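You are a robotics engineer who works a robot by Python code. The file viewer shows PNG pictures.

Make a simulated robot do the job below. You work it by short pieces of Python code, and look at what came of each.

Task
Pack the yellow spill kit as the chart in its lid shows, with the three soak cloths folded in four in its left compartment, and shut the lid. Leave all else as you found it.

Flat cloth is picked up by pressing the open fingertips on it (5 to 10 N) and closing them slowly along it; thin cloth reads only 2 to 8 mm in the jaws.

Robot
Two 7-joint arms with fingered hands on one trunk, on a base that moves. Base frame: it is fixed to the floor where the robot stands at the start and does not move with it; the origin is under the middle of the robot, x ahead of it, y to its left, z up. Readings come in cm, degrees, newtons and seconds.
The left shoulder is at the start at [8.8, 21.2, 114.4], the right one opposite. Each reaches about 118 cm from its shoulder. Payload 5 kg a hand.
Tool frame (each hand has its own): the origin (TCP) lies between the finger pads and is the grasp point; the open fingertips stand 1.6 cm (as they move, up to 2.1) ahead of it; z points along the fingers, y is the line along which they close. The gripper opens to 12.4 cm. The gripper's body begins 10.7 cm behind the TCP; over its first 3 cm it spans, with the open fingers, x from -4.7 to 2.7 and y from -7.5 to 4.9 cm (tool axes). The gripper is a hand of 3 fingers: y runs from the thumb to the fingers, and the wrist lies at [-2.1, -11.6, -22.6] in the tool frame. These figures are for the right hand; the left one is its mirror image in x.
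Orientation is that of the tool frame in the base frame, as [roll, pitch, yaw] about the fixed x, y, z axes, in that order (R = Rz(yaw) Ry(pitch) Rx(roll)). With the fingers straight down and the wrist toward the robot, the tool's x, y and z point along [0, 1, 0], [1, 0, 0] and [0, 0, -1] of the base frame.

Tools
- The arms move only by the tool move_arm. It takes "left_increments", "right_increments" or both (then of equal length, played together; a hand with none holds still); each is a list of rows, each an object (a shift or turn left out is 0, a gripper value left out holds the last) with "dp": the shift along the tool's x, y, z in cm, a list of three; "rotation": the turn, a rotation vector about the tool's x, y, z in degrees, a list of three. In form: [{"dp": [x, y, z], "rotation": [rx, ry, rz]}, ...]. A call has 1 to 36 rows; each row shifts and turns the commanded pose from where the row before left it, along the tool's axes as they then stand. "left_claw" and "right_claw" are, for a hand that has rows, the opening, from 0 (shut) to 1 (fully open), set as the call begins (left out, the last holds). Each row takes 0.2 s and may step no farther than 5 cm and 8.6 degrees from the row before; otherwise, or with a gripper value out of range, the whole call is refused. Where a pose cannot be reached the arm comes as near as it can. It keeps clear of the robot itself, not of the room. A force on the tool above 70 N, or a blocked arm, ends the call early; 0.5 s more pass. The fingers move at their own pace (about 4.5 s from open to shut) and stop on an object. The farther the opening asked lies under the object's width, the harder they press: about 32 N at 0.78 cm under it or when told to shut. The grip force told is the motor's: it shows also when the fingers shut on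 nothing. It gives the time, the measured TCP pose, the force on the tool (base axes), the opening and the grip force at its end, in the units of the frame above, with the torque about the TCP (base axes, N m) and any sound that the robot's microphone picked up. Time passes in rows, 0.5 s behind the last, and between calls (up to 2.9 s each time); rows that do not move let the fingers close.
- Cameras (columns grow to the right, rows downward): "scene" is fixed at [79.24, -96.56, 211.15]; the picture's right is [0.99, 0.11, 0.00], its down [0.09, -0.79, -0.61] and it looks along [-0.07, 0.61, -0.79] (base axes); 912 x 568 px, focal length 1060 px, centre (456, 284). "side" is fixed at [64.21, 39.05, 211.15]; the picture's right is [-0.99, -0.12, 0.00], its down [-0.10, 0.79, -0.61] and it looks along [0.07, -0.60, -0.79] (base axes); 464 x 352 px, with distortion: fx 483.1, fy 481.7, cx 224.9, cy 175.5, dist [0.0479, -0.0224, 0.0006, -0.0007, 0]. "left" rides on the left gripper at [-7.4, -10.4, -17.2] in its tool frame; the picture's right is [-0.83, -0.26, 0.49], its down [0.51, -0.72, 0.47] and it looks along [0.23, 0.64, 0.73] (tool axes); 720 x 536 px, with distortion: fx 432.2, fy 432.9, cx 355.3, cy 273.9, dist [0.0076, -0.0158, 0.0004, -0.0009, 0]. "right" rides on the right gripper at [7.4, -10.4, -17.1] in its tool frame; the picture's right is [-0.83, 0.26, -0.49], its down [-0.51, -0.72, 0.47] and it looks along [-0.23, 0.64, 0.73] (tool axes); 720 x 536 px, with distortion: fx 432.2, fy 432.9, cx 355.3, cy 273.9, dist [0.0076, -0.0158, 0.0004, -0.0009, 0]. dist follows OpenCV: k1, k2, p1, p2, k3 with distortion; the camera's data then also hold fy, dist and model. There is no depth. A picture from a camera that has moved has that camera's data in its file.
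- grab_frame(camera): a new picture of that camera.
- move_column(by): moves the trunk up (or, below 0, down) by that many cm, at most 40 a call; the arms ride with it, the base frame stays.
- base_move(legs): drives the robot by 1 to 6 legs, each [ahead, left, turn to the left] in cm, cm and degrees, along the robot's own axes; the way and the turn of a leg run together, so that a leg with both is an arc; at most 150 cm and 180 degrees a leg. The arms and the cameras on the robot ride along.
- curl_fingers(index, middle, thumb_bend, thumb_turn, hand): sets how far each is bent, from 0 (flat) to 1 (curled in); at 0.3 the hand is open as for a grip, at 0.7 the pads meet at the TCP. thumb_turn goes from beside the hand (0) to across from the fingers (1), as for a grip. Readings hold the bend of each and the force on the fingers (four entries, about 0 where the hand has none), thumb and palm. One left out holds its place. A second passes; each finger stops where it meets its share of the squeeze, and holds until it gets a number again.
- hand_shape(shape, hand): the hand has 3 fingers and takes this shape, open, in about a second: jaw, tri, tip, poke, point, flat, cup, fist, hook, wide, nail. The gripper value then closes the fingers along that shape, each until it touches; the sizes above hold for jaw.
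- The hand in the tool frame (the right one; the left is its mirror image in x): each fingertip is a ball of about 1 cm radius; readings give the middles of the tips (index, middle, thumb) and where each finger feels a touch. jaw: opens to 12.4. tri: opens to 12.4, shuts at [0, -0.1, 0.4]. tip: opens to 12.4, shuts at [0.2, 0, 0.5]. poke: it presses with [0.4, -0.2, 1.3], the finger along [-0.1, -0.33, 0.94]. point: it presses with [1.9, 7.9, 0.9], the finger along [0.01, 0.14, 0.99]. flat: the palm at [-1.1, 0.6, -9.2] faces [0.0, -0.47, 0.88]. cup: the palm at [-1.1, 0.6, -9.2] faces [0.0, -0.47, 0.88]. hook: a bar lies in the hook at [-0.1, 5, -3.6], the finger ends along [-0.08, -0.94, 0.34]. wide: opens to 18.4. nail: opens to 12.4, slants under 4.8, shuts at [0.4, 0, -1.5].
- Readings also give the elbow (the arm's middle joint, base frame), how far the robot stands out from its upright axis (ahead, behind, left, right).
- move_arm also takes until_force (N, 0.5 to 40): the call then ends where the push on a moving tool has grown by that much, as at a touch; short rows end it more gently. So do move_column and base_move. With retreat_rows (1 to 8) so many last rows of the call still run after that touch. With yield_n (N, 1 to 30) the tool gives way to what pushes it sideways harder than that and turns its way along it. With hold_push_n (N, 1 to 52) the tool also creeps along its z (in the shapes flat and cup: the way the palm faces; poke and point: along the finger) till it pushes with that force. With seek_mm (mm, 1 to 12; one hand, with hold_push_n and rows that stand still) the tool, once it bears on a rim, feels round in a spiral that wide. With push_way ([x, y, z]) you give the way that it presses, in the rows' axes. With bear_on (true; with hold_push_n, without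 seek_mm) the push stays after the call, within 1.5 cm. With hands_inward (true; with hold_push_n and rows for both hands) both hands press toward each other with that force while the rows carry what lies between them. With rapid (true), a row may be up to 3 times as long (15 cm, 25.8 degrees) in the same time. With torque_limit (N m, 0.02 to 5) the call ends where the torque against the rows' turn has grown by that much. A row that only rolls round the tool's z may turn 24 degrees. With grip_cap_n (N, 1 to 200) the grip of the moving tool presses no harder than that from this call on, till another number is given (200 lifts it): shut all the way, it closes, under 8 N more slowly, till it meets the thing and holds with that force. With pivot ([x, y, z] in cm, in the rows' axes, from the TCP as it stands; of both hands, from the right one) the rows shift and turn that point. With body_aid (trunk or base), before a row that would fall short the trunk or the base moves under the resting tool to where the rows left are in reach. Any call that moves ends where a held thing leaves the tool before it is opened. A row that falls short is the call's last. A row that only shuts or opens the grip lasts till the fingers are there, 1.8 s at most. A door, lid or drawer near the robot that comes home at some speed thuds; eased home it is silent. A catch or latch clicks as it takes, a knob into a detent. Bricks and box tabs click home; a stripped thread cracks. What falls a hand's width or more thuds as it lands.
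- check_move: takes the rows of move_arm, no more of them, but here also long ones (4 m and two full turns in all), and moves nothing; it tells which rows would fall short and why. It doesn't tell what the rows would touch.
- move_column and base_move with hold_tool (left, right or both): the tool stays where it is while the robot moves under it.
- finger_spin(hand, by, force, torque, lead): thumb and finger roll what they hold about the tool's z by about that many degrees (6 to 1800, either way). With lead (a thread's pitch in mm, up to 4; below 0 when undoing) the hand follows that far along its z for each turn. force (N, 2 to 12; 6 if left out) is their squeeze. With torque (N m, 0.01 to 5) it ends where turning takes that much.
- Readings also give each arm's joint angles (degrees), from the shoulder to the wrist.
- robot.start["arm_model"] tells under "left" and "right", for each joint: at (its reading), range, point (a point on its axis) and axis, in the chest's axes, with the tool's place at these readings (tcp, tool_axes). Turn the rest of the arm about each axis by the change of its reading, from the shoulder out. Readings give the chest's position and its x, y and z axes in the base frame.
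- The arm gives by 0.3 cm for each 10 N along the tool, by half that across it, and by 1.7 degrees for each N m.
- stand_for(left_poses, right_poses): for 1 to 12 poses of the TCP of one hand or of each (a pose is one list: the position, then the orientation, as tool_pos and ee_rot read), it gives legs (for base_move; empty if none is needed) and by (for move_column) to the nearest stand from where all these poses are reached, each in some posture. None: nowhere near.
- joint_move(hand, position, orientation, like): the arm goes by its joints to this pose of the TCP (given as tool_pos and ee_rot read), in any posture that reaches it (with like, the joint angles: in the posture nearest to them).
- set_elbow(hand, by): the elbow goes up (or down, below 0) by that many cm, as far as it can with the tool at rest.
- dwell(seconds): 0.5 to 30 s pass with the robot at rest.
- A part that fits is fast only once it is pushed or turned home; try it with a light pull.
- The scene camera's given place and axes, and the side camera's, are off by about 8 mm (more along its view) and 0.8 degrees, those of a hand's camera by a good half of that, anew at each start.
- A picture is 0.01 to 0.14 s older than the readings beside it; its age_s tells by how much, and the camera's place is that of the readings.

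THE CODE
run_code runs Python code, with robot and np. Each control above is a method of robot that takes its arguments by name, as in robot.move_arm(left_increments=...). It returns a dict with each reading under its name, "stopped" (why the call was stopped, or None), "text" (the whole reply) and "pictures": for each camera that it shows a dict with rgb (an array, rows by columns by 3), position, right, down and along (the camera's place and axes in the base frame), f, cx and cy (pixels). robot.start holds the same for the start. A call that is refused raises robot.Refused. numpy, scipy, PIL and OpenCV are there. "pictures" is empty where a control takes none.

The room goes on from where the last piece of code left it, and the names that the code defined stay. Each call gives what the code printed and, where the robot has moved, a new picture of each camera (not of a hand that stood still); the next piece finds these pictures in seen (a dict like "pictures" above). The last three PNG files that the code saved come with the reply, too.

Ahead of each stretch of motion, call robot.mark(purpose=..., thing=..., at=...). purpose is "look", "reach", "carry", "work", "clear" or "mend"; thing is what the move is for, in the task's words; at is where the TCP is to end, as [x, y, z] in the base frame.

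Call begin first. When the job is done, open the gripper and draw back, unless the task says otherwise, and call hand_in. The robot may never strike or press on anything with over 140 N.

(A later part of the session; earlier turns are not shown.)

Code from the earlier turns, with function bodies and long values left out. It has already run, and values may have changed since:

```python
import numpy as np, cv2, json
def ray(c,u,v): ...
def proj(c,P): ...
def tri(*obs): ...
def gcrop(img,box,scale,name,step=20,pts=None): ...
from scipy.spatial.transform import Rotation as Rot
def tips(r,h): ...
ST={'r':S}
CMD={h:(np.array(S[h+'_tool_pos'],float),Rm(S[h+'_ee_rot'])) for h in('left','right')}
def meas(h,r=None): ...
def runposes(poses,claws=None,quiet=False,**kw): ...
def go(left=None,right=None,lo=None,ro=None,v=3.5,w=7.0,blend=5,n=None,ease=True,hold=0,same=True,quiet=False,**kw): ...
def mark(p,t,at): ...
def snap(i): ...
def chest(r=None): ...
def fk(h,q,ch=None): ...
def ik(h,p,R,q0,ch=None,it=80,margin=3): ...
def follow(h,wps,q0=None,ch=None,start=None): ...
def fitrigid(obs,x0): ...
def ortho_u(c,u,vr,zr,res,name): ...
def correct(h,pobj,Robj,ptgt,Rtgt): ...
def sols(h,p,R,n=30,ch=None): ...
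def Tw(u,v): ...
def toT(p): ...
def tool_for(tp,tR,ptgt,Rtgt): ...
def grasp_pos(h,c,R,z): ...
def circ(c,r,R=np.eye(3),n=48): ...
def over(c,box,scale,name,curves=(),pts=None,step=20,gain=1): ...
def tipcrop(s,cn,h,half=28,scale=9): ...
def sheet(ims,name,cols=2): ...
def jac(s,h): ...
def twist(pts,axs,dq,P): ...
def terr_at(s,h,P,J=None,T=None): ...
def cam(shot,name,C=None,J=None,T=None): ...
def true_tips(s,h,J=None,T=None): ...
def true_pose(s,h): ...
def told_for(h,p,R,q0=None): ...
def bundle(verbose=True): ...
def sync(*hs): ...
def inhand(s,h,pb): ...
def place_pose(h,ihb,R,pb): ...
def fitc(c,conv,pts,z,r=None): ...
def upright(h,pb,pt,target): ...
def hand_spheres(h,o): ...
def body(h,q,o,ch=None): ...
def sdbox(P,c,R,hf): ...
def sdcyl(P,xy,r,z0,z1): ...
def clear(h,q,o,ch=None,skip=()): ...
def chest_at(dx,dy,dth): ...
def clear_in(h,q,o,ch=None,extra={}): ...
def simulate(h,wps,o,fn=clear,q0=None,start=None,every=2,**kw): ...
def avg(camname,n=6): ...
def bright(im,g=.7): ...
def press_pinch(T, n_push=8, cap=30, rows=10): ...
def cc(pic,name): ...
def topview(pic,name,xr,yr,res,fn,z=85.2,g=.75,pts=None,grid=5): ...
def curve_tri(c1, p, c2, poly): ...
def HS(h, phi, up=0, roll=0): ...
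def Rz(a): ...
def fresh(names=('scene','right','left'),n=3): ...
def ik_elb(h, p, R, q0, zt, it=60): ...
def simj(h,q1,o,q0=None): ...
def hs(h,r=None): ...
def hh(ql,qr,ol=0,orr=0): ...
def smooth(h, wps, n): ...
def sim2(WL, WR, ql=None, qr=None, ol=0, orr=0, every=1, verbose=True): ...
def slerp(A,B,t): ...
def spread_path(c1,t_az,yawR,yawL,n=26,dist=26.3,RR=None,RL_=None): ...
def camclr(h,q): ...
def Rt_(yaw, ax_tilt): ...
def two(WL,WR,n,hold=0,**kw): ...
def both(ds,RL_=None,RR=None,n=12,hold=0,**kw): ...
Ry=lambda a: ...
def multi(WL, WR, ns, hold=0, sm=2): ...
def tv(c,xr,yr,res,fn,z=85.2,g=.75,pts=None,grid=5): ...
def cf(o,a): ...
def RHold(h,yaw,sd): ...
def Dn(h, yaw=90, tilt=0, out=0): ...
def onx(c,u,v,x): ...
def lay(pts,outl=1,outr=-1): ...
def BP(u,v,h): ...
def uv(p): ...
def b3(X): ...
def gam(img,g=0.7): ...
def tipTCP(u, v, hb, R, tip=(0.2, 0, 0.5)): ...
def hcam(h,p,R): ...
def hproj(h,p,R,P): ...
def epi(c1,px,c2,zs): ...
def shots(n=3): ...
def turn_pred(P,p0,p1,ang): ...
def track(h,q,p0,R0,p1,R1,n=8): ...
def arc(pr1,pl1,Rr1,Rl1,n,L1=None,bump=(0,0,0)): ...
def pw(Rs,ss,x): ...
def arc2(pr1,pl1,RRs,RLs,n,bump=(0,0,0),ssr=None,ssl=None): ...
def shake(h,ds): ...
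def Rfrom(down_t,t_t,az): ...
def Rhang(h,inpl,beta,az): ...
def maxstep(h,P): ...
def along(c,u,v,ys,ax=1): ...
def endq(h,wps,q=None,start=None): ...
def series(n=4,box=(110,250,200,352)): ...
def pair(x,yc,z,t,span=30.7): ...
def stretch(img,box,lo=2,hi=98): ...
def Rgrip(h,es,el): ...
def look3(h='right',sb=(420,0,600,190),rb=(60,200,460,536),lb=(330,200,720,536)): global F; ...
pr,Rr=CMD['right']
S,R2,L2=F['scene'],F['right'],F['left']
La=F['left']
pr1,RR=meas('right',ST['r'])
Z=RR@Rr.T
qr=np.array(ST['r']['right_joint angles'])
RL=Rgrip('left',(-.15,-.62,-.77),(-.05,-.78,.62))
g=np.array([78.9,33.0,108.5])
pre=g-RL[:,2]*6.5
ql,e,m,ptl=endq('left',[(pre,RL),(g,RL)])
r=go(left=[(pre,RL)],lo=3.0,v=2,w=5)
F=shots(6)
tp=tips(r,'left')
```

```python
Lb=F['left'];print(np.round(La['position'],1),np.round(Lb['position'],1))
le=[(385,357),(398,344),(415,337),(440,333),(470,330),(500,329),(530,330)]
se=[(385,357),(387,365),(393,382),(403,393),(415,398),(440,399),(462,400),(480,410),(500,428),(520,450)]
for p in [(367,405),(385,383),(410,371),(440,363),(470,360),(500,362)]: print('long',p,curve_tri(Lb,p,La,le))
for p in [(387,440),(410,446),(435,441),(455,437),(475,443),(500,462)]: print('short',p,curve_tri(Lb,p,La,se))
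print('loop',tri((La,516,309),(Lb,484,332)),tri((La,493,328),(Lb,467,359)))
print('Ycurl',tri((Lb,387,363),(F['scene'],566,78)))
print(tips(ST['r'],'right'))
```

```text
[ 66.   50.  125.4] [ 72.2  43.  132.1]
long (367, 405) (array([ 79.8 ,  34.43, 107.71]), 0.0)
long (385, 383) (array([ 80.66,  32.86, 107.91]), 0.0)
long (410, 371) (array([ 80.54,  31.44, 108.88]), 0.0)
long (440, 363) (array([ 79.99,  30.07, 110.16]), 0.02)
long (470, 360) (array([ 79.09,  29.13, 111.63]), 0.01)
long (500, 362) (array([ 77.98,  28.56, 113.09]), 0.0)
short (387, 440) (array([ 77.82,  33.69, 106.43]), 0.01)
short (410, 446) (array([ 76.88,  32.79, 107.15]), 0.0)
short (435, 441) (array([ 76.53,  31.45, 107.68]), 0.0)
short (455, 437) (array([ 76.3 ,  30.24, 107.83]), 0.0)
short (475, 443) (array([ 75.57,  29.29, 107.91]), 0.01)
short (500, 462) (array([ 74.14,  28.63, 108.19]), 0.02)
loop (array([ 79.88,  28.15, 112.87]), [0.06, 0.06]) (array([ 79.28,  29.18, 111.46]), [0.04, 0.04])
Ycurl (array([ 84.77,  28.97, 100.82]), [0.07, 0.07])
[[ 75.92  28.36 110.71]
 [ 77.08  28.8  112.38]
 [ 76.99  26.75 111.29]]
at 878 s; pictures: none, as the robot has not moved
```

```python
qr=np.array(ST['r']['right_joint angles']);g=np.array([78.7,32.2,106.9])
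print([ (j['range']) for j in robot.start['arm_model']['left']['joints']] if 'joints' in robot.start['arm_model']['left'] else robot.start['arm_model']['left'])
for es,el in[((-.5,-.5,-.7),(.15,-.85,.5)),((-.62,-.45,-.64),(.2,-.87,.43)),((-.62,-.55,-.55),(.35,-.82,.42)),((-.7,-.45,-.55),(.3,-.88,.35))]:
    RL=Rgrip('left',es,el);pre=g-RL[:,2]*6.5
    ql,e,m,ptl=endq('left',[(pre,RL),(g,RL)]);print(es,ql.round(0),e,m,'hh',hh(ql,qr,3.5,0),round(np.degrees(Rot.from_matrix(CMD['left'][1].T@RL).magnitude())),ptl[3].round(0),'y',RL[:,1].round(2))
pr1,RR=CMD['right']
for inp in(70,80):
    q,e,m,p_=endq('right',[(pr1,Rhang('right',inp,0,26))]);print(inp,q.round(0),e,m)
```

```text
{'at': [140.88, 22.1, -72.9, 82.1, 70.92, -96.64, 56.49], 'range': [[-66.0, 170.0], [-23.0, 147.0], [-147.0, 147.0], [2.0, 144.0], [-164.0, 164.0], [-115.0, 115.0], [-172.0, 172.0]], 'point': [[2.0, 12.79, 0.0], [2.0, 21.17, 0.0], [10.39, 26.57, 10.32], [29.96, 35.99, 36.06], [33.16, 26.1, 46.28], [35.53, 1.31, 63.06], [40.71, 1.31, 61.19]], 'axis': [[0.0, -1.0, 0.0], [-0.7759, 0.0, 0.6309], [-0.5846, -0.3762, -0.7189], [0.8113, -0.2724, -0.5172], [-0.0791, 0.8255, -0.5588], [-0.2822, -0.5562, -0.7817], [-0.9405, -0.0003, 0.3397]], 'slides': [False, False, False, False, False, False, False], 'tcp': [57.56, -0.84, 50.52], 'tool_axes': [[-0.0019, 1.0, -0.0045], [0.8373, 0.0041, 0.5467], [0.5467, -0.0027, -0.8373]]}
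(-0.5, -0.5, -0.7) [-23. 144.   8.  82.   0.  52. 169.] 0.6 5.4 hh 2.7 26 [ 42.  47. 151.] y [ 0.85 -0.15 -0.5 ]
(-0.62, -0.45, -0.64) [-27. 144.  10.  76.  -2.  61. 169.] 3.9 5.0 hh 3.9 35 [ 44.  47. 149.] y [ 0.76 -0.14 -0.64]
(-0.62, -0.55, -0.55) [-27. 144.   6.  76.   7.  63. 169.] 6.3 5.0 hh 4.4 41 [ 44.  47. 148.] y [ 0.7  -0.07 -0.71]
(-0.7, -0.45, -0.55) [-29. 144.  10.  73.  -1.  68. 169.] 7.9 4.6 hh 5.2 45 [ 45.  47. 147.] y [ 0.65 -0.08 -0.76]
70 [109.  19. -91. 106.  28. -27. -18.] 0.0 7.4
80 [100.  20. -86. 108.  13. -26. -19.] 0.0 7.3
at 878 s; pictures: none, as the robot has not moved
```

```python
R2_=Rhang('right',80,0,26);Zp=R2_@RR.T
for P_ in[(79.3,35,107.5),(80.5,31.4,108.9),(76.9,32.8,107.2),(78.7,32.2,106.9)]: print((pr1+Zp@(np.array(P_)-pr1)).round(1))
print('es',(Zp@np.array([-.62,-.55,-.55])).round(2),'el',(Zp@np.array([.35,-.82,.42])).round(2))
RL=Rgrip('left',(-.28,-.55,-.78),(.05,-.82,.57));g=pr1+Zp@(np.array([78.7,32.2,106.9])-pr1);pre=g-RL[:,2]*7.5+[0,.5,0]
A,B=two([(pre,RL)],[(pr1,R2_)],7);print(pre,maxstep('right',B));sim2(A,B,ol=3,every=3)
mark('mend','blue soak cloth',pre)
r=runposes({'left':A,'right':B})
F=shots(6);tp=tips(r,'left');print(tp)
gcrop(stretch(F['left']['rgb'],(390,380,480,480),1,99),(300,290,560,536),4,'a.png',step=10,pts=proj(F['left'],[pr1+Zp@(np.array(P_)-pr1) for P_ in[(79.3,35,107.5),(80.5,31.4,108.9),(76.9,32.8,107.2),(78.7,32.2,106.9)]]))
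gcrop(gam(F['right']['rgb']),(160,160,460,460),3,'b.png')
gcrop(gam(F['scene']['rgb']),(430,0,600,170),5.5,'c.png',step=10)
```

```text
[ 80.3  35.5 110.4]
[ 81.   31.7 111.5]
[ 78.3  33.5 108.8]
[ 80.1  32.9 109.1]
es [-0.34 -0.42 -0.84] el [ 0.19 -0.9   0.36]
[ 82.2   37.52 115.02] (np.float64(0.0), np.float64(5.88))
0 L [ 80.  37. 114.] [-11. 131.   8.  89.   6.  38. 153.] [ 33.  55. 151.] R [ 76.  28. 112.] [ 123.   16. -101.  102.   55.  -22.  -21.] [ 58. -33. 133.] hh 5.4
3 L [ 81.  37. 114.] [-13. 137.   6.  84.   6.  44. 157.] [ 35.  52. 152.] R [ 76.  28. 112.] [109.  19. -91. 106.  28. -27. -18.] [ 57. -35. 122.] hh 6.7
6 L [ 82.  38. 115.] [-15. 140.   6.  81.   6.  48. 160.] [ 37.  50. 153.] R [ 76.  28. 112.] [100.  20. -86. 108.  13. -26. -19.] [ 56. -36. 116.] hh 7.5
{'hh': (5.4, 0), 'ikL': (-0.0, 0), 'ikR': (-0.0, 0)}
left pos [ 82.21  37.57 114.99] rot [-162.1   34.6   93.4] F [0.6 1.1 0.3] T [-0.13  0.11 -0.12] open 3.02 grip 0.2 elb [ 37.  50. 153.] q [-15. 140.   6.  81.   6.  48. 160.]
right pos [ 76.08  27.99 111.65] rot [-178.7   80.2 -152.9] F [-3.9 -0.3 -0.7] T [ 0.06 -0.21 -0.54] open 0.0 grip 29.5 elb [ 56. -36. 115.] q [ 99.  20. -85. 108.  13. -27. -20.]
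  | left joints allow a turn about the tool's z of: [100.0, -10.0] | right joints allow a turn about the tool's z of: [90.0, -90.0]
[[ 84.47  36.38 114.44]
 [ 84.5   38.22 113.13]
 [ 79.65  37.71 115.36]]
at 882 s; pictures: scene, right, left, side, a.png, b.png, c.png
```

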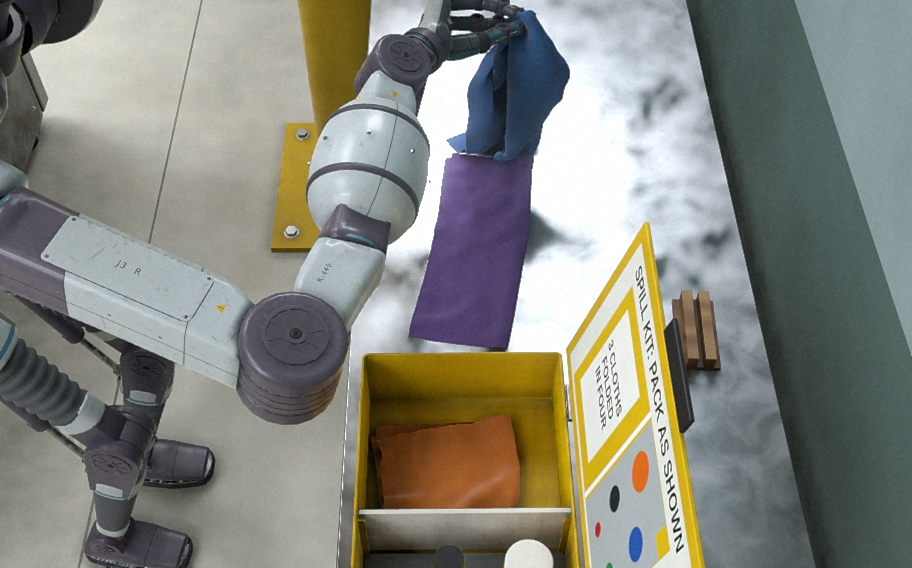

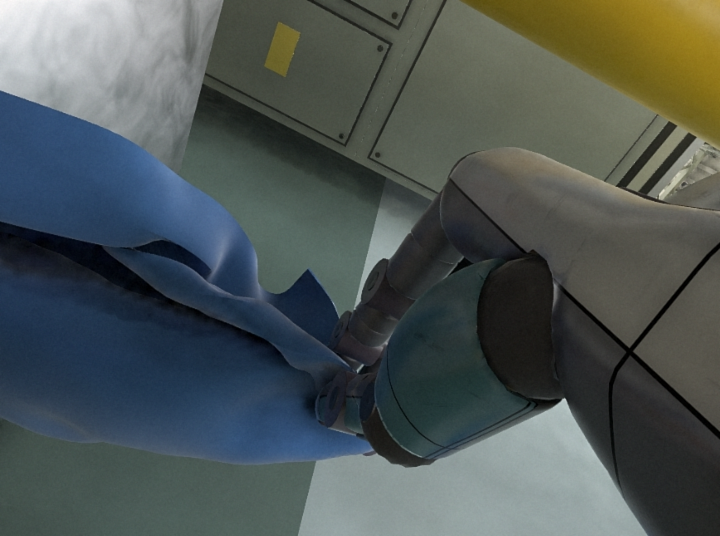

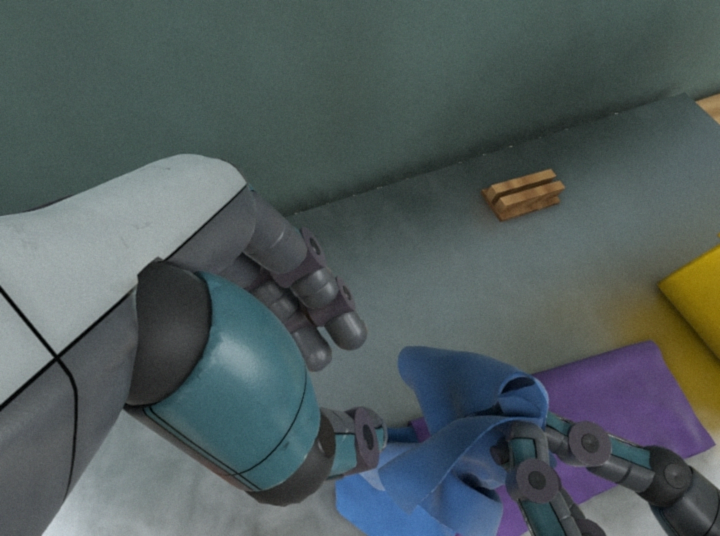

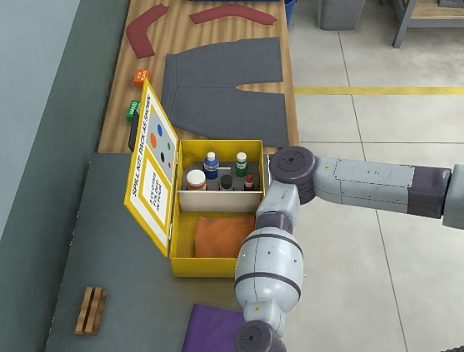

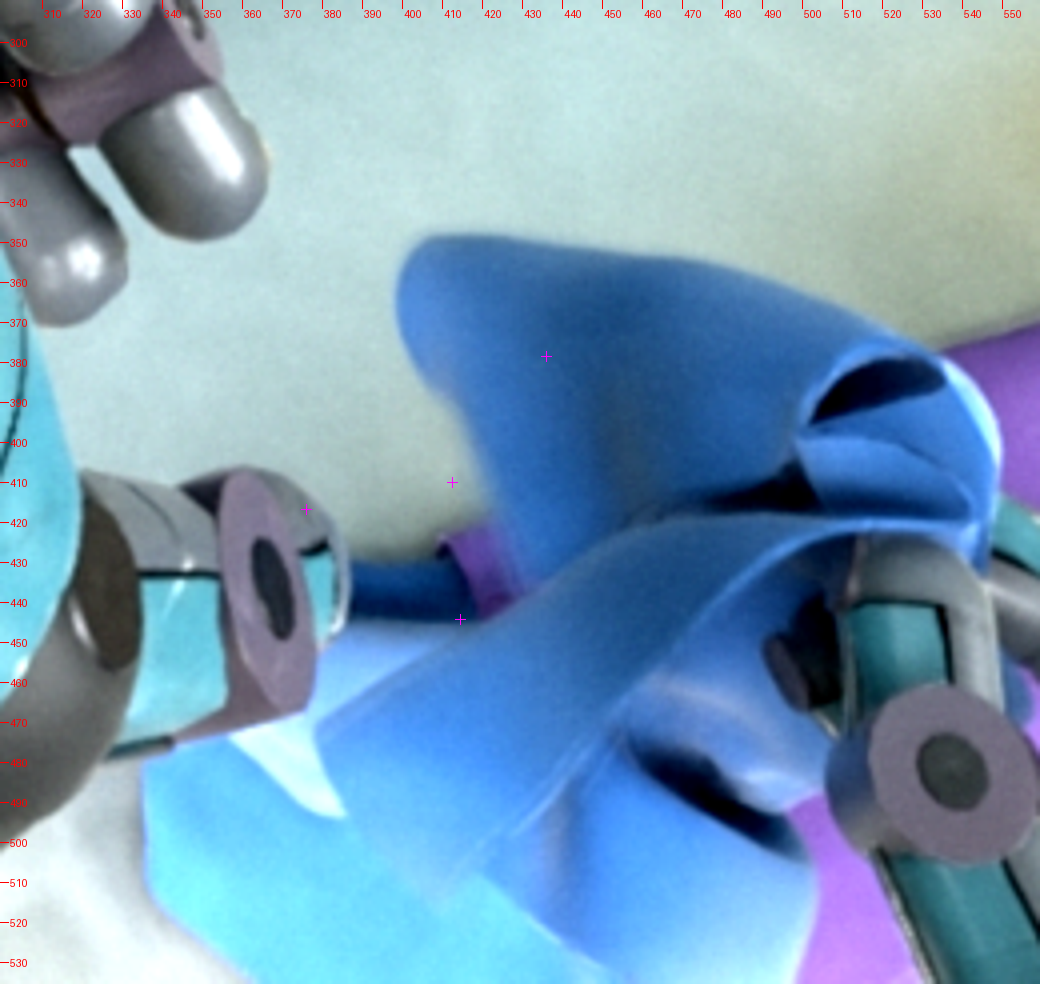

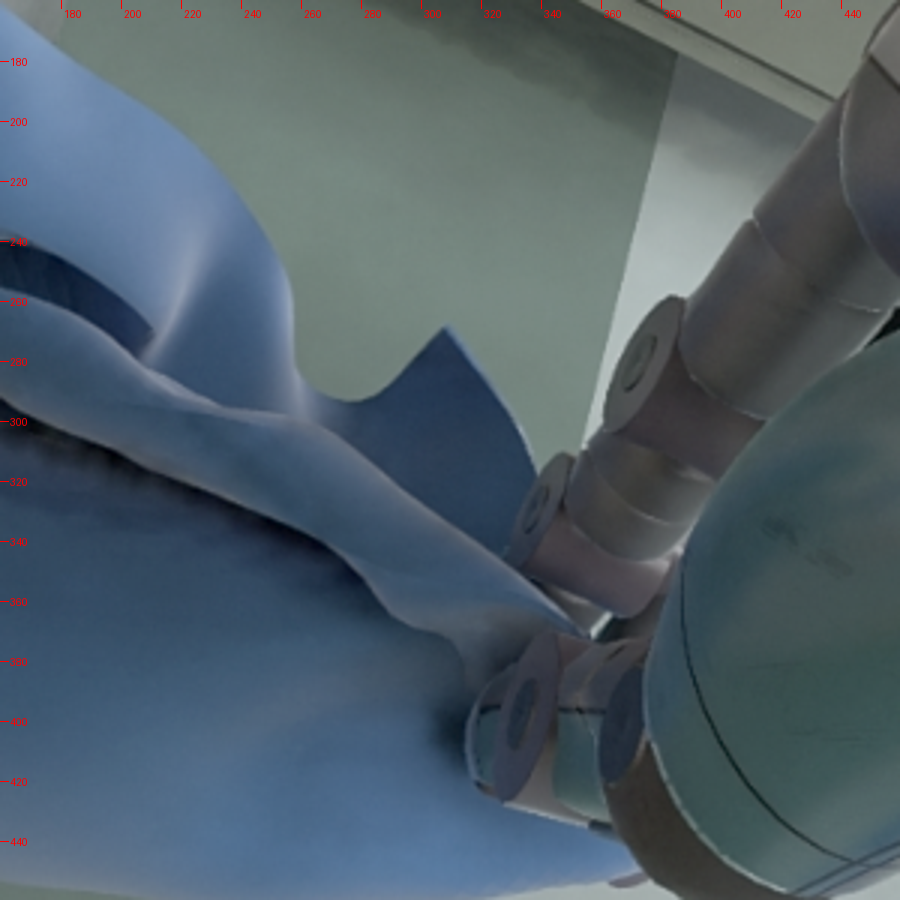

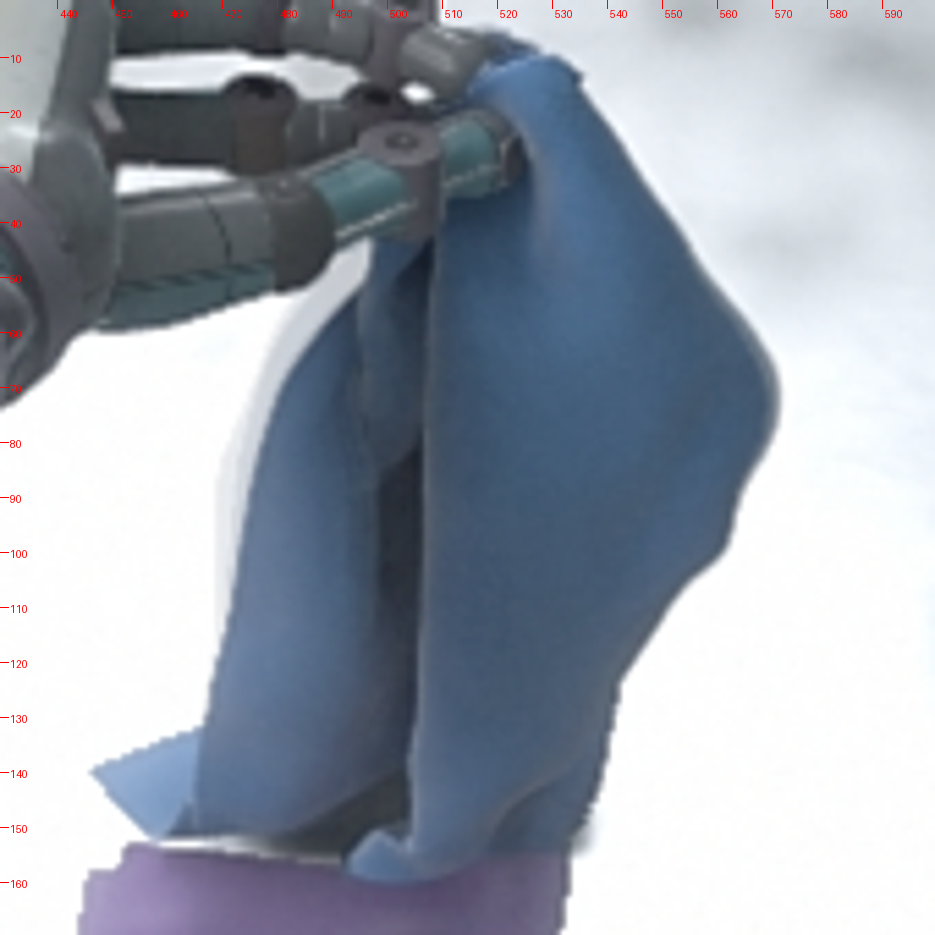

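```python
F=shots(4);F=shots(4);L2,R2=F['left'],F['right']
gcrop(stretch(L2['rgb'],(390,420,480,530),1,99),(340,376,560,536),4.8,'a.png',step=10)
gcrop(gam(R2['rgb']),(220,230,380,380),6,'b.png',step=10)
print('X',tri((L2,410,515),(R2,308,268)))
lle=[(410,515),(430,495),(455,467),(475,443),(495,426),(520,420),(545,422)]
for p in [(315,280),(325,295),(333,308),(338,320)]: print('long',p,curve_tri(R2,p,L2,lle))
lse=[(410,515),(398,505),(385,488),(378,470),(400,457),(425,442)]
for p in [(298,279),(288,289),(277,293),(265,291)]: print('short',p,curve_tri(R2,p,L2,lse))
```

```text
X (array([ 74.97,  34.86, 107.5 ]), [0.13, 0.13])
long (315, 280) (array([ 75.24,  34.09, 108.16]), 0.01)
long (325, 295) (array([ 75.58,  33.54, 109.03]), 0.01)
long (333, 308) (array([ 75.89,  33.17, 109.74]), 0.02)
long (338, 320) (array([ 76.18,  32.67, 110.26]), 0.01)
short (298, 279) (array([ 76.43,  35.6 , 107.24]), 0.01)
short (288, 289) (array([ 77.37,  35.62, 106.94]), 0.01)
short (277, 293) (array([ 77.72,  35.2 , 106.44]), 0.01)
short (265, 291) (array([ 77.73,  34.8 , 105.76]), 0.01)
at 882 s; pictures: a.png, b.png
```

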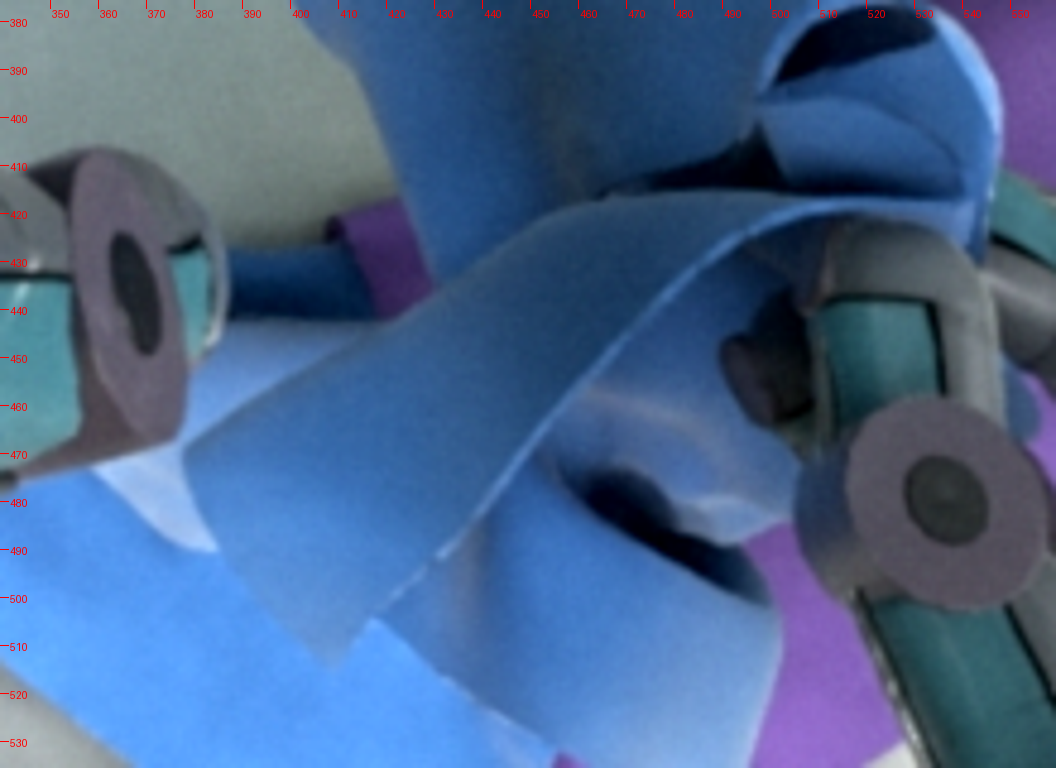

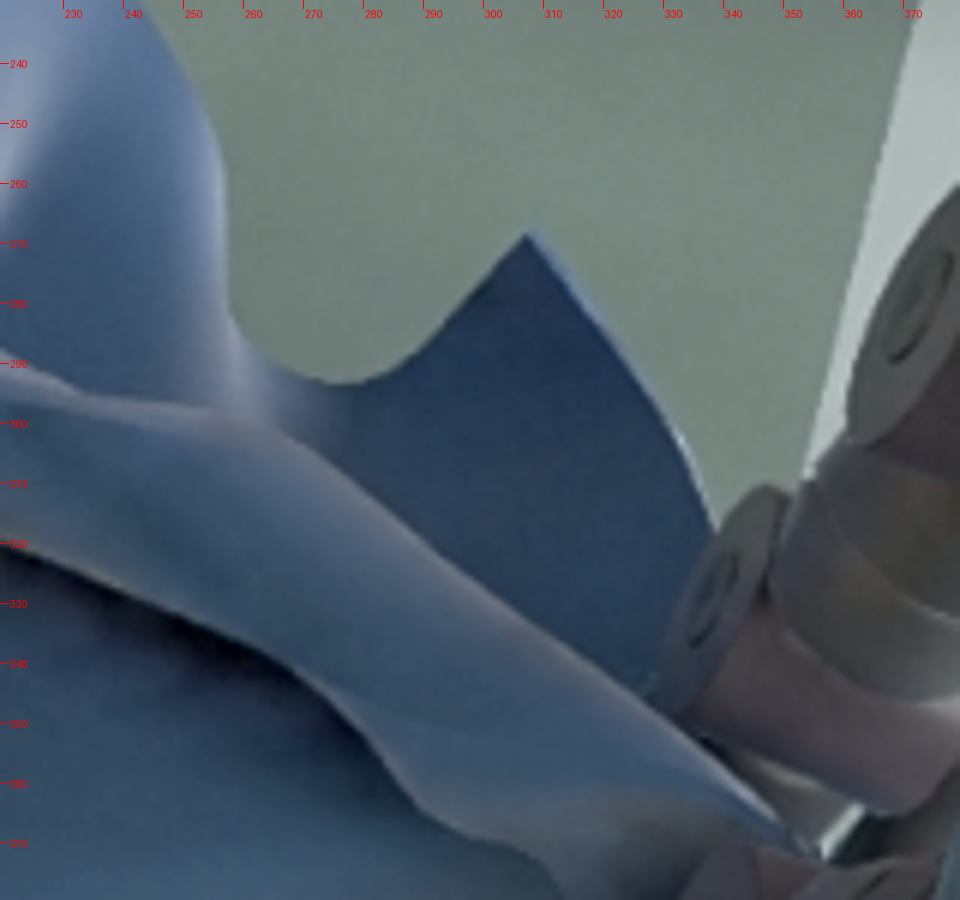

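```python
for px in [(475,440),(495,425),(520,418)]:
    o,d=ray(L2,*px);print(px,[(o+d*t).round(1).tolist() for t in(22,23,24)])
for px in [(378,470),(400,456),(425,440),(450,422)]:
    o,d=ray(L2,*px);print('sil',px,[(o+d*t).round(1).tolist() for t in(25,26,27,28)])
s_=np.array([.33,-.6,.73]);s_/=np.linalg.norm(s_);t_=np.array([.85,.45,-.1]);t_-=s_*(t_@s_);t_/=np.linalg.norm(t_);n_=np.cross(t_,s_);print(s_,t_,n_)
qr=np.array(ST['r']['right_joint angles']);g=np.array([77.8,33.3,108.4])
for th in(45,60,75):
  for dip in(0,15):
    z=t_*np.cos(np.radians(th))+n_*np.sin(np.radians(th));z2=z*np.cos(np.radians(dip))-s_*np.sin(np.radians(dip))
    RL=Rgrip('left',z2,s_);pre=g-RL[:,2]*6+[-2,0,0]
    ql,e,m,ptl=endq('left',[(pre,RL),(g+[-2,0,0],RL)]);print(th,dip,RL[:,2].round(2),RL[:,1].round(2),ql.round(0),e,m,'hh',hh(ql,qr,3.5,0),round(np.degrees(Rot.from_matrix(CMD['left'][1].T@RL).magnitude())))
```

```text
(475, 440) [[77.3, 32.8, 115.1], [77.3, 32.3, 114.2], [77.2, 31.9, 113.3]]
(495, 425) [[77.5, 31.7, 115.6], [77.5, 31.3, 114.7], [77.5, 30.8, 113.8]]
(520, 418) [[77.4, 30.7, 116.2], [77.4, 30.2, 115.3], [77.4, 29.7, 114.5]]
sil (378, 470) [[77.7, 36.5, 110.7], [77.7, 36.3, 109.7], [77.7, 36.0, 108.7], [77.7, 35.8, 107.7]]
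sil (400, 456) [[77.9, 35.2, 111.0], [77.9, 34.9, 110.0], [77.9, 34.6, 109.1], [77.9, 34.4, 108.1]]
sil (425, 440) [[78.2, 33.7, 111.5], [78.2, 33.4, 110.5], [78.2, 33.0, 109.6], [78.2, 32.7, 108.6]]
sil (450, 422) [[78.5, 32.2, 112.1], [78.5, 31.8, 111.1], [78.5, 31.4, 110.2], [78.6, 31.0, 109.3]]
[ 0.33 -0.6   0.73] [ 0.9   0.43 -0.06] [ 0.28 -0.68 -0.68]
45 0 [ 0.83 -0.18 -0.52] [0.44 0.78 0.44] [-30. 117.  27. 133.  -6. -80. 169.] 0.0 5.8 hh -0.9 78
45 15 [ 0.72 -0.01 -0.69] [0.44 0.78 0.44] [-21. 132.  19. 132.  16. -82. 169.] 0.0 5.8 hh -2.3 78
60 0 [ 0.69 -0.37 -0.62] [0.64 0.71 0.29] [-13. 116.  13. 131.  -1. -56. 169.] 0.0 5.8 hh -0.8 64
60 15 [ 0.58 -0.2  -0.79] [0.64 0.71 0.29] [ -8. 135.   7. 131.  17. -56. 169.] 0.0 5.8 hh -2.0 63
75 0 [ 0.5  -0.54 -0.67] [0.8  0.59 0.12] [ -3. 117.   5. 126.   6. -31. 165.] 0.0 5.8 hh 0.2 51
75 15 [ 0.4  -0.37 -0.84] [0.8  0.59 0.12] [ -2. 139.  -1. 125.  16. -31. 169.] 0.0 5.8 hh -0.7 48
at 882 s; pictures: none, as the robot has not moved
```

```python
def hh2(ql,qr,ol,orr):
    a=body('left',ql,ol);b=body('right',qr,orr);d=np.linalg.norm(a[:,None,:3]-b[None,:,:3],axis=2)-a[:,None,3]-b[None,:,3]
    i,j=np.unravel_index(d.argmin(),d.shape);return round(float(d.min()),1),int(i),a[i].round(1),int(j),b[j].round(1)
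g=np.array([77.7,33.6,108.1])
for th in(60,75,90):
  for dip in(-20,-10,0):
    z=t_*np.cos(np.radians(th))+n_*np.sin(np.radians(th));z2=z*np.cos(np.radians(dip))-s_*np.sin(np.radians(dip))
    RL=Rgrip('left',z2,s_);pre=g-RL[:,2]*6+[-2,0,0]
    ql,e,m,ptl=endq('left',[(pre,RL),(g+[-1.5,0.5,0],RL)]);print(th,dip,RL[:,2].round(2),ql.round(0),e,hh2(ql,qr,3.5,0))
```

```text
60 -20 [ 0.76 -0.55 -0.33] [ 30.  76. -22. 126. -17. -39. 155.] 0.1 (1.5, 15, array([ 69.2,  33.8, 109.2,   1.9]), 3, array([ 70.8,  30.1, 111.5,   1.2]))
60 -10 [ 0.74 -0.47 -0.48] [ 32.  73. -17. 129.   1. -47. 131.] 0.0 (0.6, 15, array([ 69.5,  33.3, 110. ,   1.9]), 3, array([ 70.8,  30.1, 111.5,   1.2]))
60 0 [ 0.69 -0.37 -0.62] [-13. 115.  12. 130.  -2. -55. 169.] 0.0 (-0.2, 15, array([ 69.8,  32.7, 110.7,   1.9]), 3, array([ 70.8,  30.1, 111.5,   1.2]))
75 -20 [ 0.58 -0.72 -0.38] [ 50.  85. -41. 122.  -3. -22. 156.] 0.0 (2.1, 14, array([ 70.9,  34.1, 109.3,   1.3]), 3, array([ 70.8,  30.1, 111.5,   1.2]))
75 -10 [ 0.55 -0.64 -0.54] [-11. 101.  16. 123.   0. -27. 161.] 0.0 (1.6, 14, array([ 71.1,  33.8, 109.9,   1.3]), 3, array([ 70.8,  30.1, 111.5,   1.2]))
75 0 [ 0.5  -0.54 -0.67] [ -3. 116.   5. 124.   6. -30. 164.] 0.0 (1.0, 15, array([ 70.1,  34.2, 111.7,   1.9]), 3, array([ 70.8,  30.1, 111.5,   1.2]))
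90 -20 [ 0.37 -0.84 -0.39] [-19.  98.  25. 115.  11.  -3. 156.] 0.0 (2.1, 12, array([ 73.8,  32.7, 108.1,   1. ]), 1, array([ 74. ,  29.5, 111. ,   1.2]))
90 -10 [ 0.33 -0.77 -0.54] [ -4. 109.   7. 116.  11.  -6. 159.] 0.0 (2.2, 13, array([ 72.7,  33.8, 109.3,   1.2]), 2, array([ 72.4,  29.8, 111.3,   1.1]))
90 0 [ 0.28 -0.68 -0.68] [ -2. 121.   1. 116.  11.  -7. 164.] 0.0 (1.9, 13, array([ 72.8,  33.6, 109.5,   1.2]), 2, array([ 72.4,  29.8, 111.3,   1.1]))
at 882 s; pictures: none, as the robot has not moved
```

```python
rse=[(277,293),(265,291),(258,280),(257,260),(250,243),(237,225),(215,200),(180,175),(130,138),(80,113)]
for p in [(380,470),(390,482),(400,492),(418,505),(435,520),(455,534)]: print(p,curve_tri(L2,p,R2,rse))
rr=[(340,357),(300,330),(260,300),(230,295),(205,280),(170,258),(120,247)]
for p in [(500,480),(480,487),(460,462),(497,505),(500,520)]: print('ridge',p,curve_tri(L2,p,R2,rr))
print(tri((R2,207,277),(L2,455,475)),tri((R2,207,277),(L2,495,500)))
gcrop(stretch(R2['rgb'],(100,170,300,400),1,99),(40,90,380,400),3,'b.png',step=20)
```

```text
(380, 470) (array([ 77.63,  35.15, 105.34]), 0.0)
(390, 482) (array([ 76.75,  34.71, 104.94]), 0.01)
(400, 492) (array([ 75.98,  34.27, 104.77]), 0.01)
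(418, 505) (array([ 74.83,  33.36, 104.37]), 0.0)
(435, 520) (array([ 73.51,  32.38, 103.4 ]), 0.0)
(455, 534) (array([ 72.01,  30.92, 101.8 ]), 0.0)
ridge (500, 480) (array([ 74.32,  28.18, 106.22]), 0.0)
ridge (480, 487) (array([ 74.02,  27.87, 102.14]), 0.06)
ridge (460, 462) (array([ 76.29,  30.74, 107.49]), 0.01)
ridge (497, 505) (array([ 72.99,  27.11, 102.43]), 0.54)
ridge (500, 520) (array([ 72.51,  27.19, 102.54]), 0.99)
(array([ 75.42,  29.81, 103.38]), [0.02, 0.02]) (array([ 73.51,  27.75, 103.86]), [0.51, 0.51])
at 882 s; pictures: b.png
```

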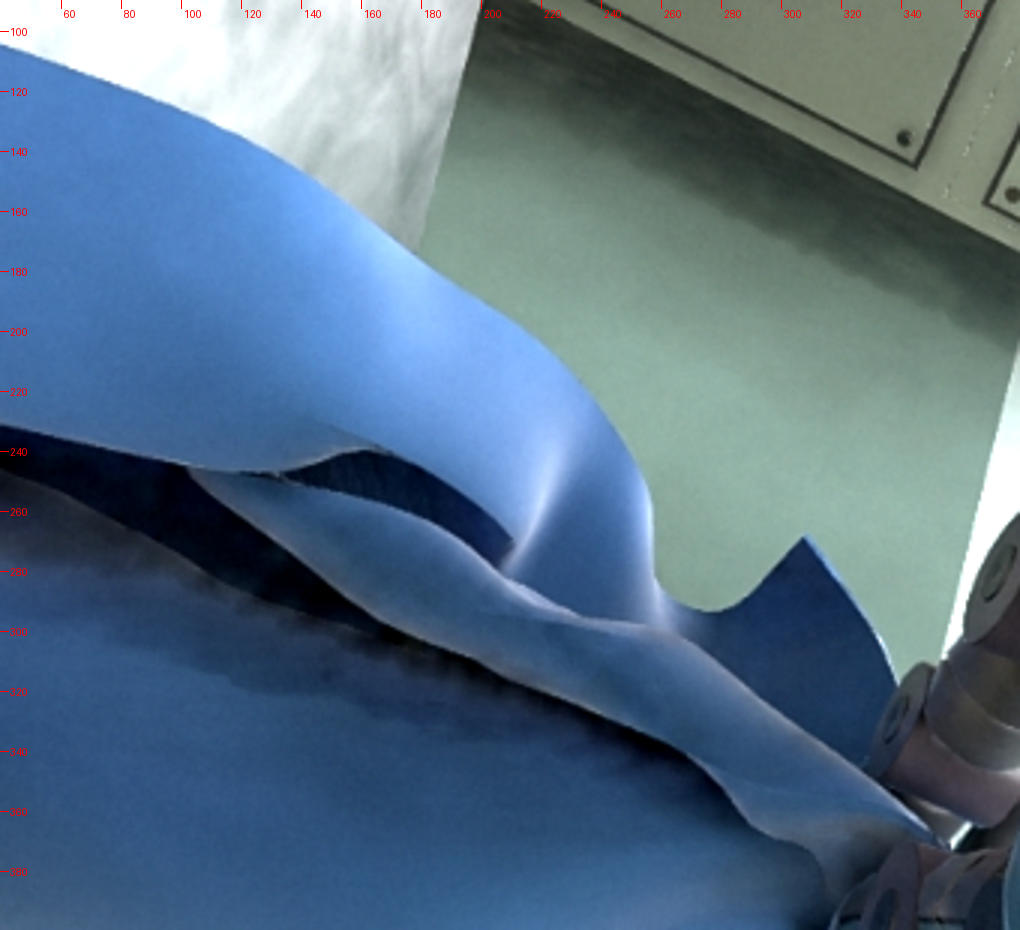

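```python
RL=HS('left',-80,-20);TH=np.array([0.04,-2.9,.48])
def tcp_th(t,R=None):
    R=RL if R is None else R
    return np.array(t,float)-R@TH
W=[(tcp_th((76.5,40.5,110.5)),slerp(CMD['left'][1],RL,.6)),(tcp_th((75.2,38.3,106.4)),RL)]
W2=[(tcp_th((75.7,34.8,105.8)),RL),(tcp_th((76.2,33.0,108.0)),RL)]
ql,e,m,ptl=endq('left',W);print(ql.round(0),e,m,hh2(ql,qr,3.5,0))
ql,e,m,ptl=endq('left',W+W2);print(ql.round(0),e,m,hh2(ql,qr,3.5,0))
mark('mend','blue soak cloth',W[-1][0])
r=go(left=W,lo=3.5,v=2,w=5)
F=shots(5);tp=tips(r,'left');print(tp)
gcrop(stretch(F['left']['rgb'],(390,380,480,480),1,99),(300,270,560,516),4,'a.png',step=10,pts=proj(F['left'],[[75,34.9,107.5],[77.6,35.4,106.5],[76.7,34.7,104.9]]))
gcrop(gam(F['right']['rgb']),(180,160,420,400),4,'b.png',pts=proj(F['right'],tp))
```

```text
[-29. 104.  27.  96.  26.  28. 138.] 0.0 5.6 (8.0, 12, array([ 75.3,  38.5, 106.5,   1. ]), 1, array([ 74. ,  29.5, 111. ,   1.2]))
[-31. 106.  31. 101.  30.  21. 135.] 0.0 5.6 (3.1, 12, array([ 76.3,  33.2, 108.1,   1. ]), 0, array([ 76.1,  28.9, 110.8,   1. ]))
left pos [ 77.99  39.21 106.6 ] rot [-179.4   70.1  100.6] F [ 0.4  1.7 -0.2] T [-0.09  0.01 -0.26] open 3.5 grip 0.1 elb [ 24.  65. 133.] q [-28. 105.  26.  96.  27.  28. 137.]
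  | left joints allow a turn about the tool's z of: [130.0, -40.0]
[[ 80.8   38.9  107.13]
 [ 80.59  39.67 104.93]
 [ 75.28  38.37 106.49]]
at 885 s; pictures: scene, left, side, a.png, b.png
```

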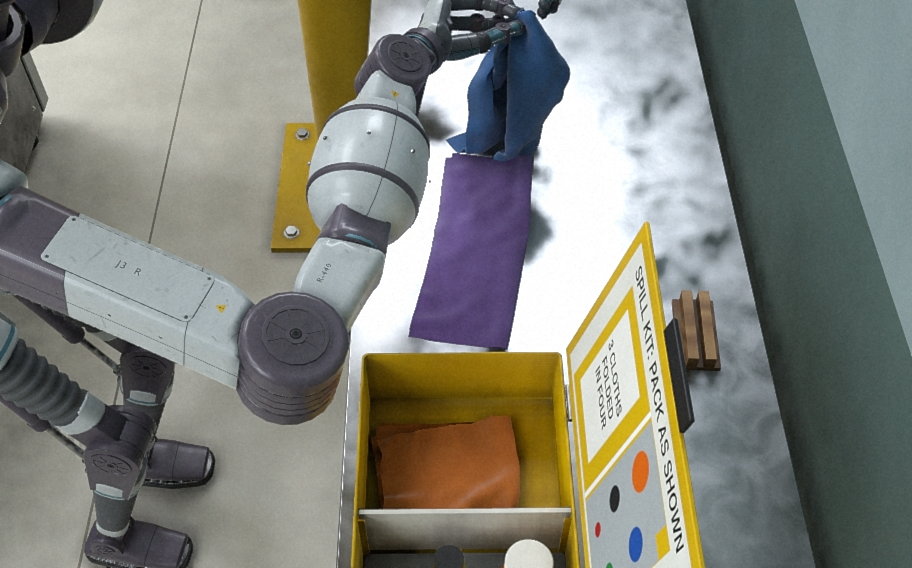

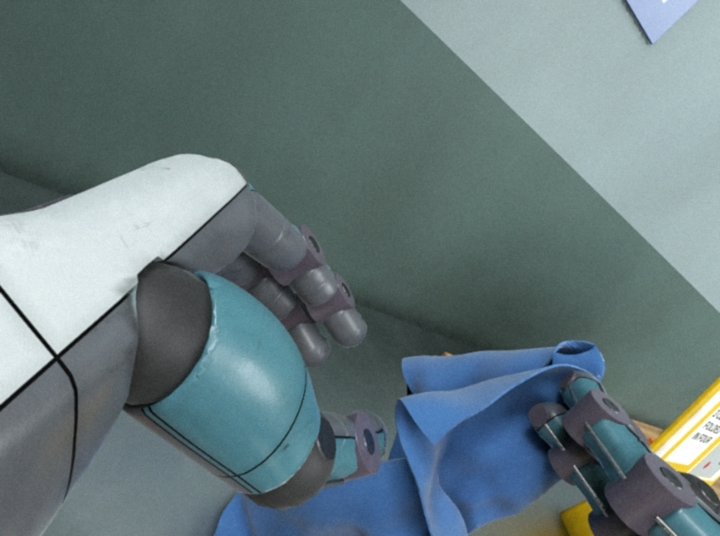

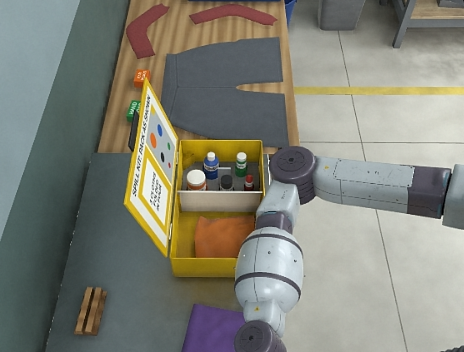

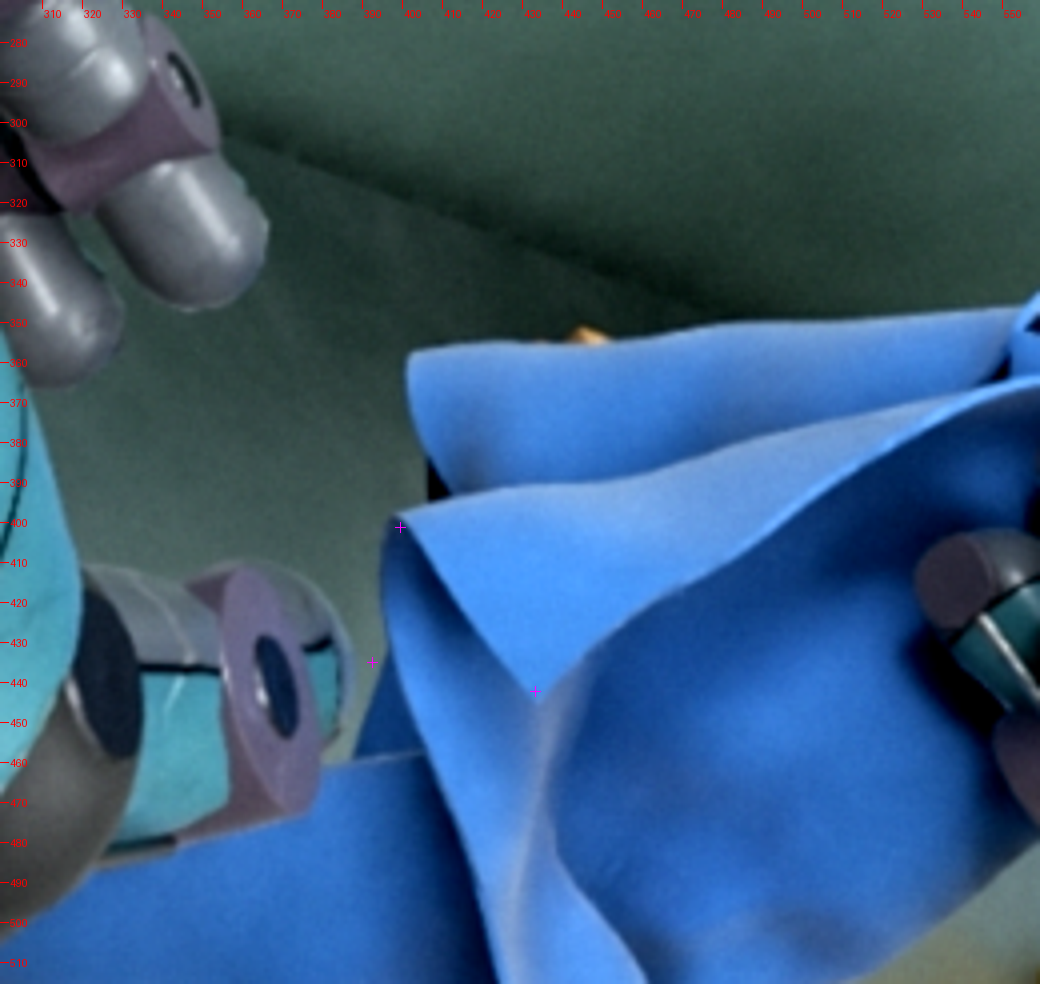

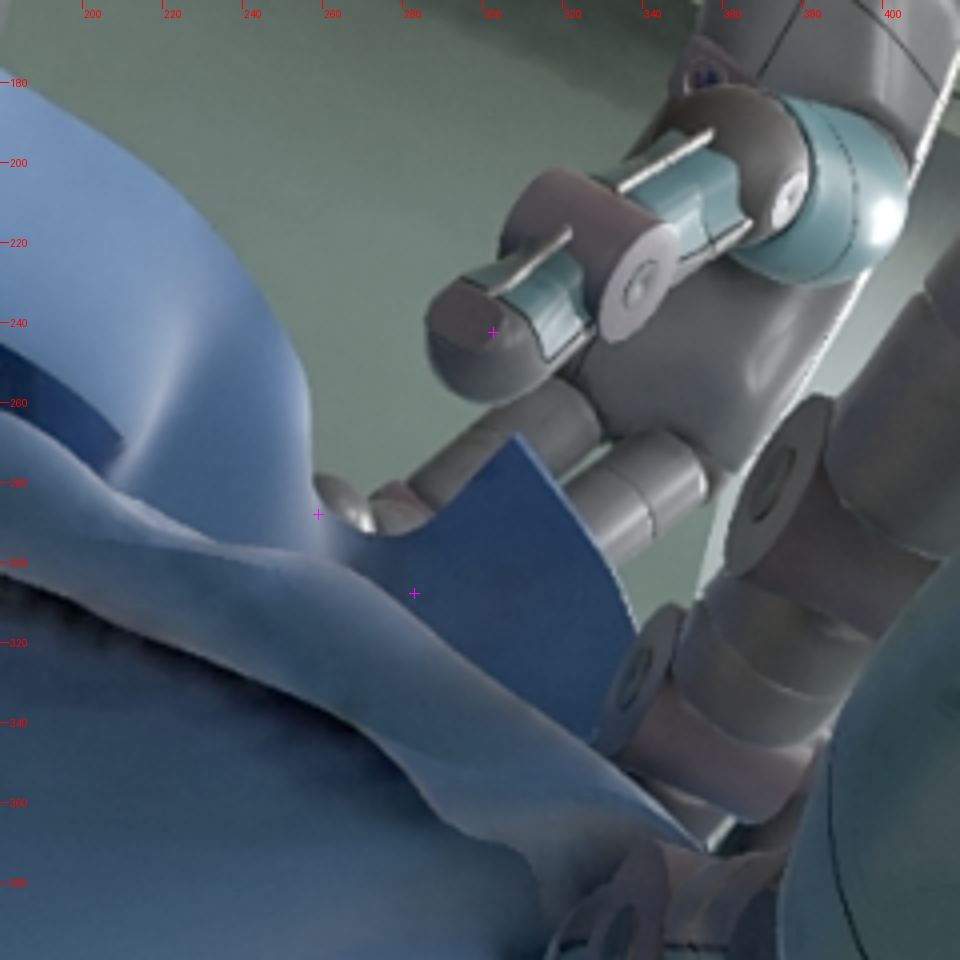

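```python
W2=[(tcp_th((75.4,34.9,106.1)),RL),(tcp_th((76.3,33.0,108.1)),RL)]
mark('mend','blue soak cloth',W2[-1][0])
r=go(left=W2,v=1.0,blend=1.5)
F=shots(5);tp=tips(r,'left');print(tp)
gcrop(stretch(F['left']['rgb'],(390,380,480,480),1,99),(270,270,530,516),4,'a.png',step=10,pts=proj(F['left'],tp))
gcrop(gam(F['right']['rgb']),(180,160,420,400),4,'b.png',pts=proj(F['right'],tp))
```

```text
left pos [ 79.04  33.9  108.22] rot [-179.4   70.   100.7] F [ 0.2  1.8 -0.3] T [-0.1   0.   -0.25] open 3.5 grip 0.0 elb [ 26.  64. 133.] q [-30. 106.  31. 101.  30.  21. 136.]
  | left joints allow a turn about the tool's z of: [340.0, -40.0]
[[ 81.85  33.6  108.75]
 [ 81.64  34.36 106.55]
 [ 76.34  33.06 108.11]]
at 887 s; pictures: scene, left, side, a.png, b.png
```

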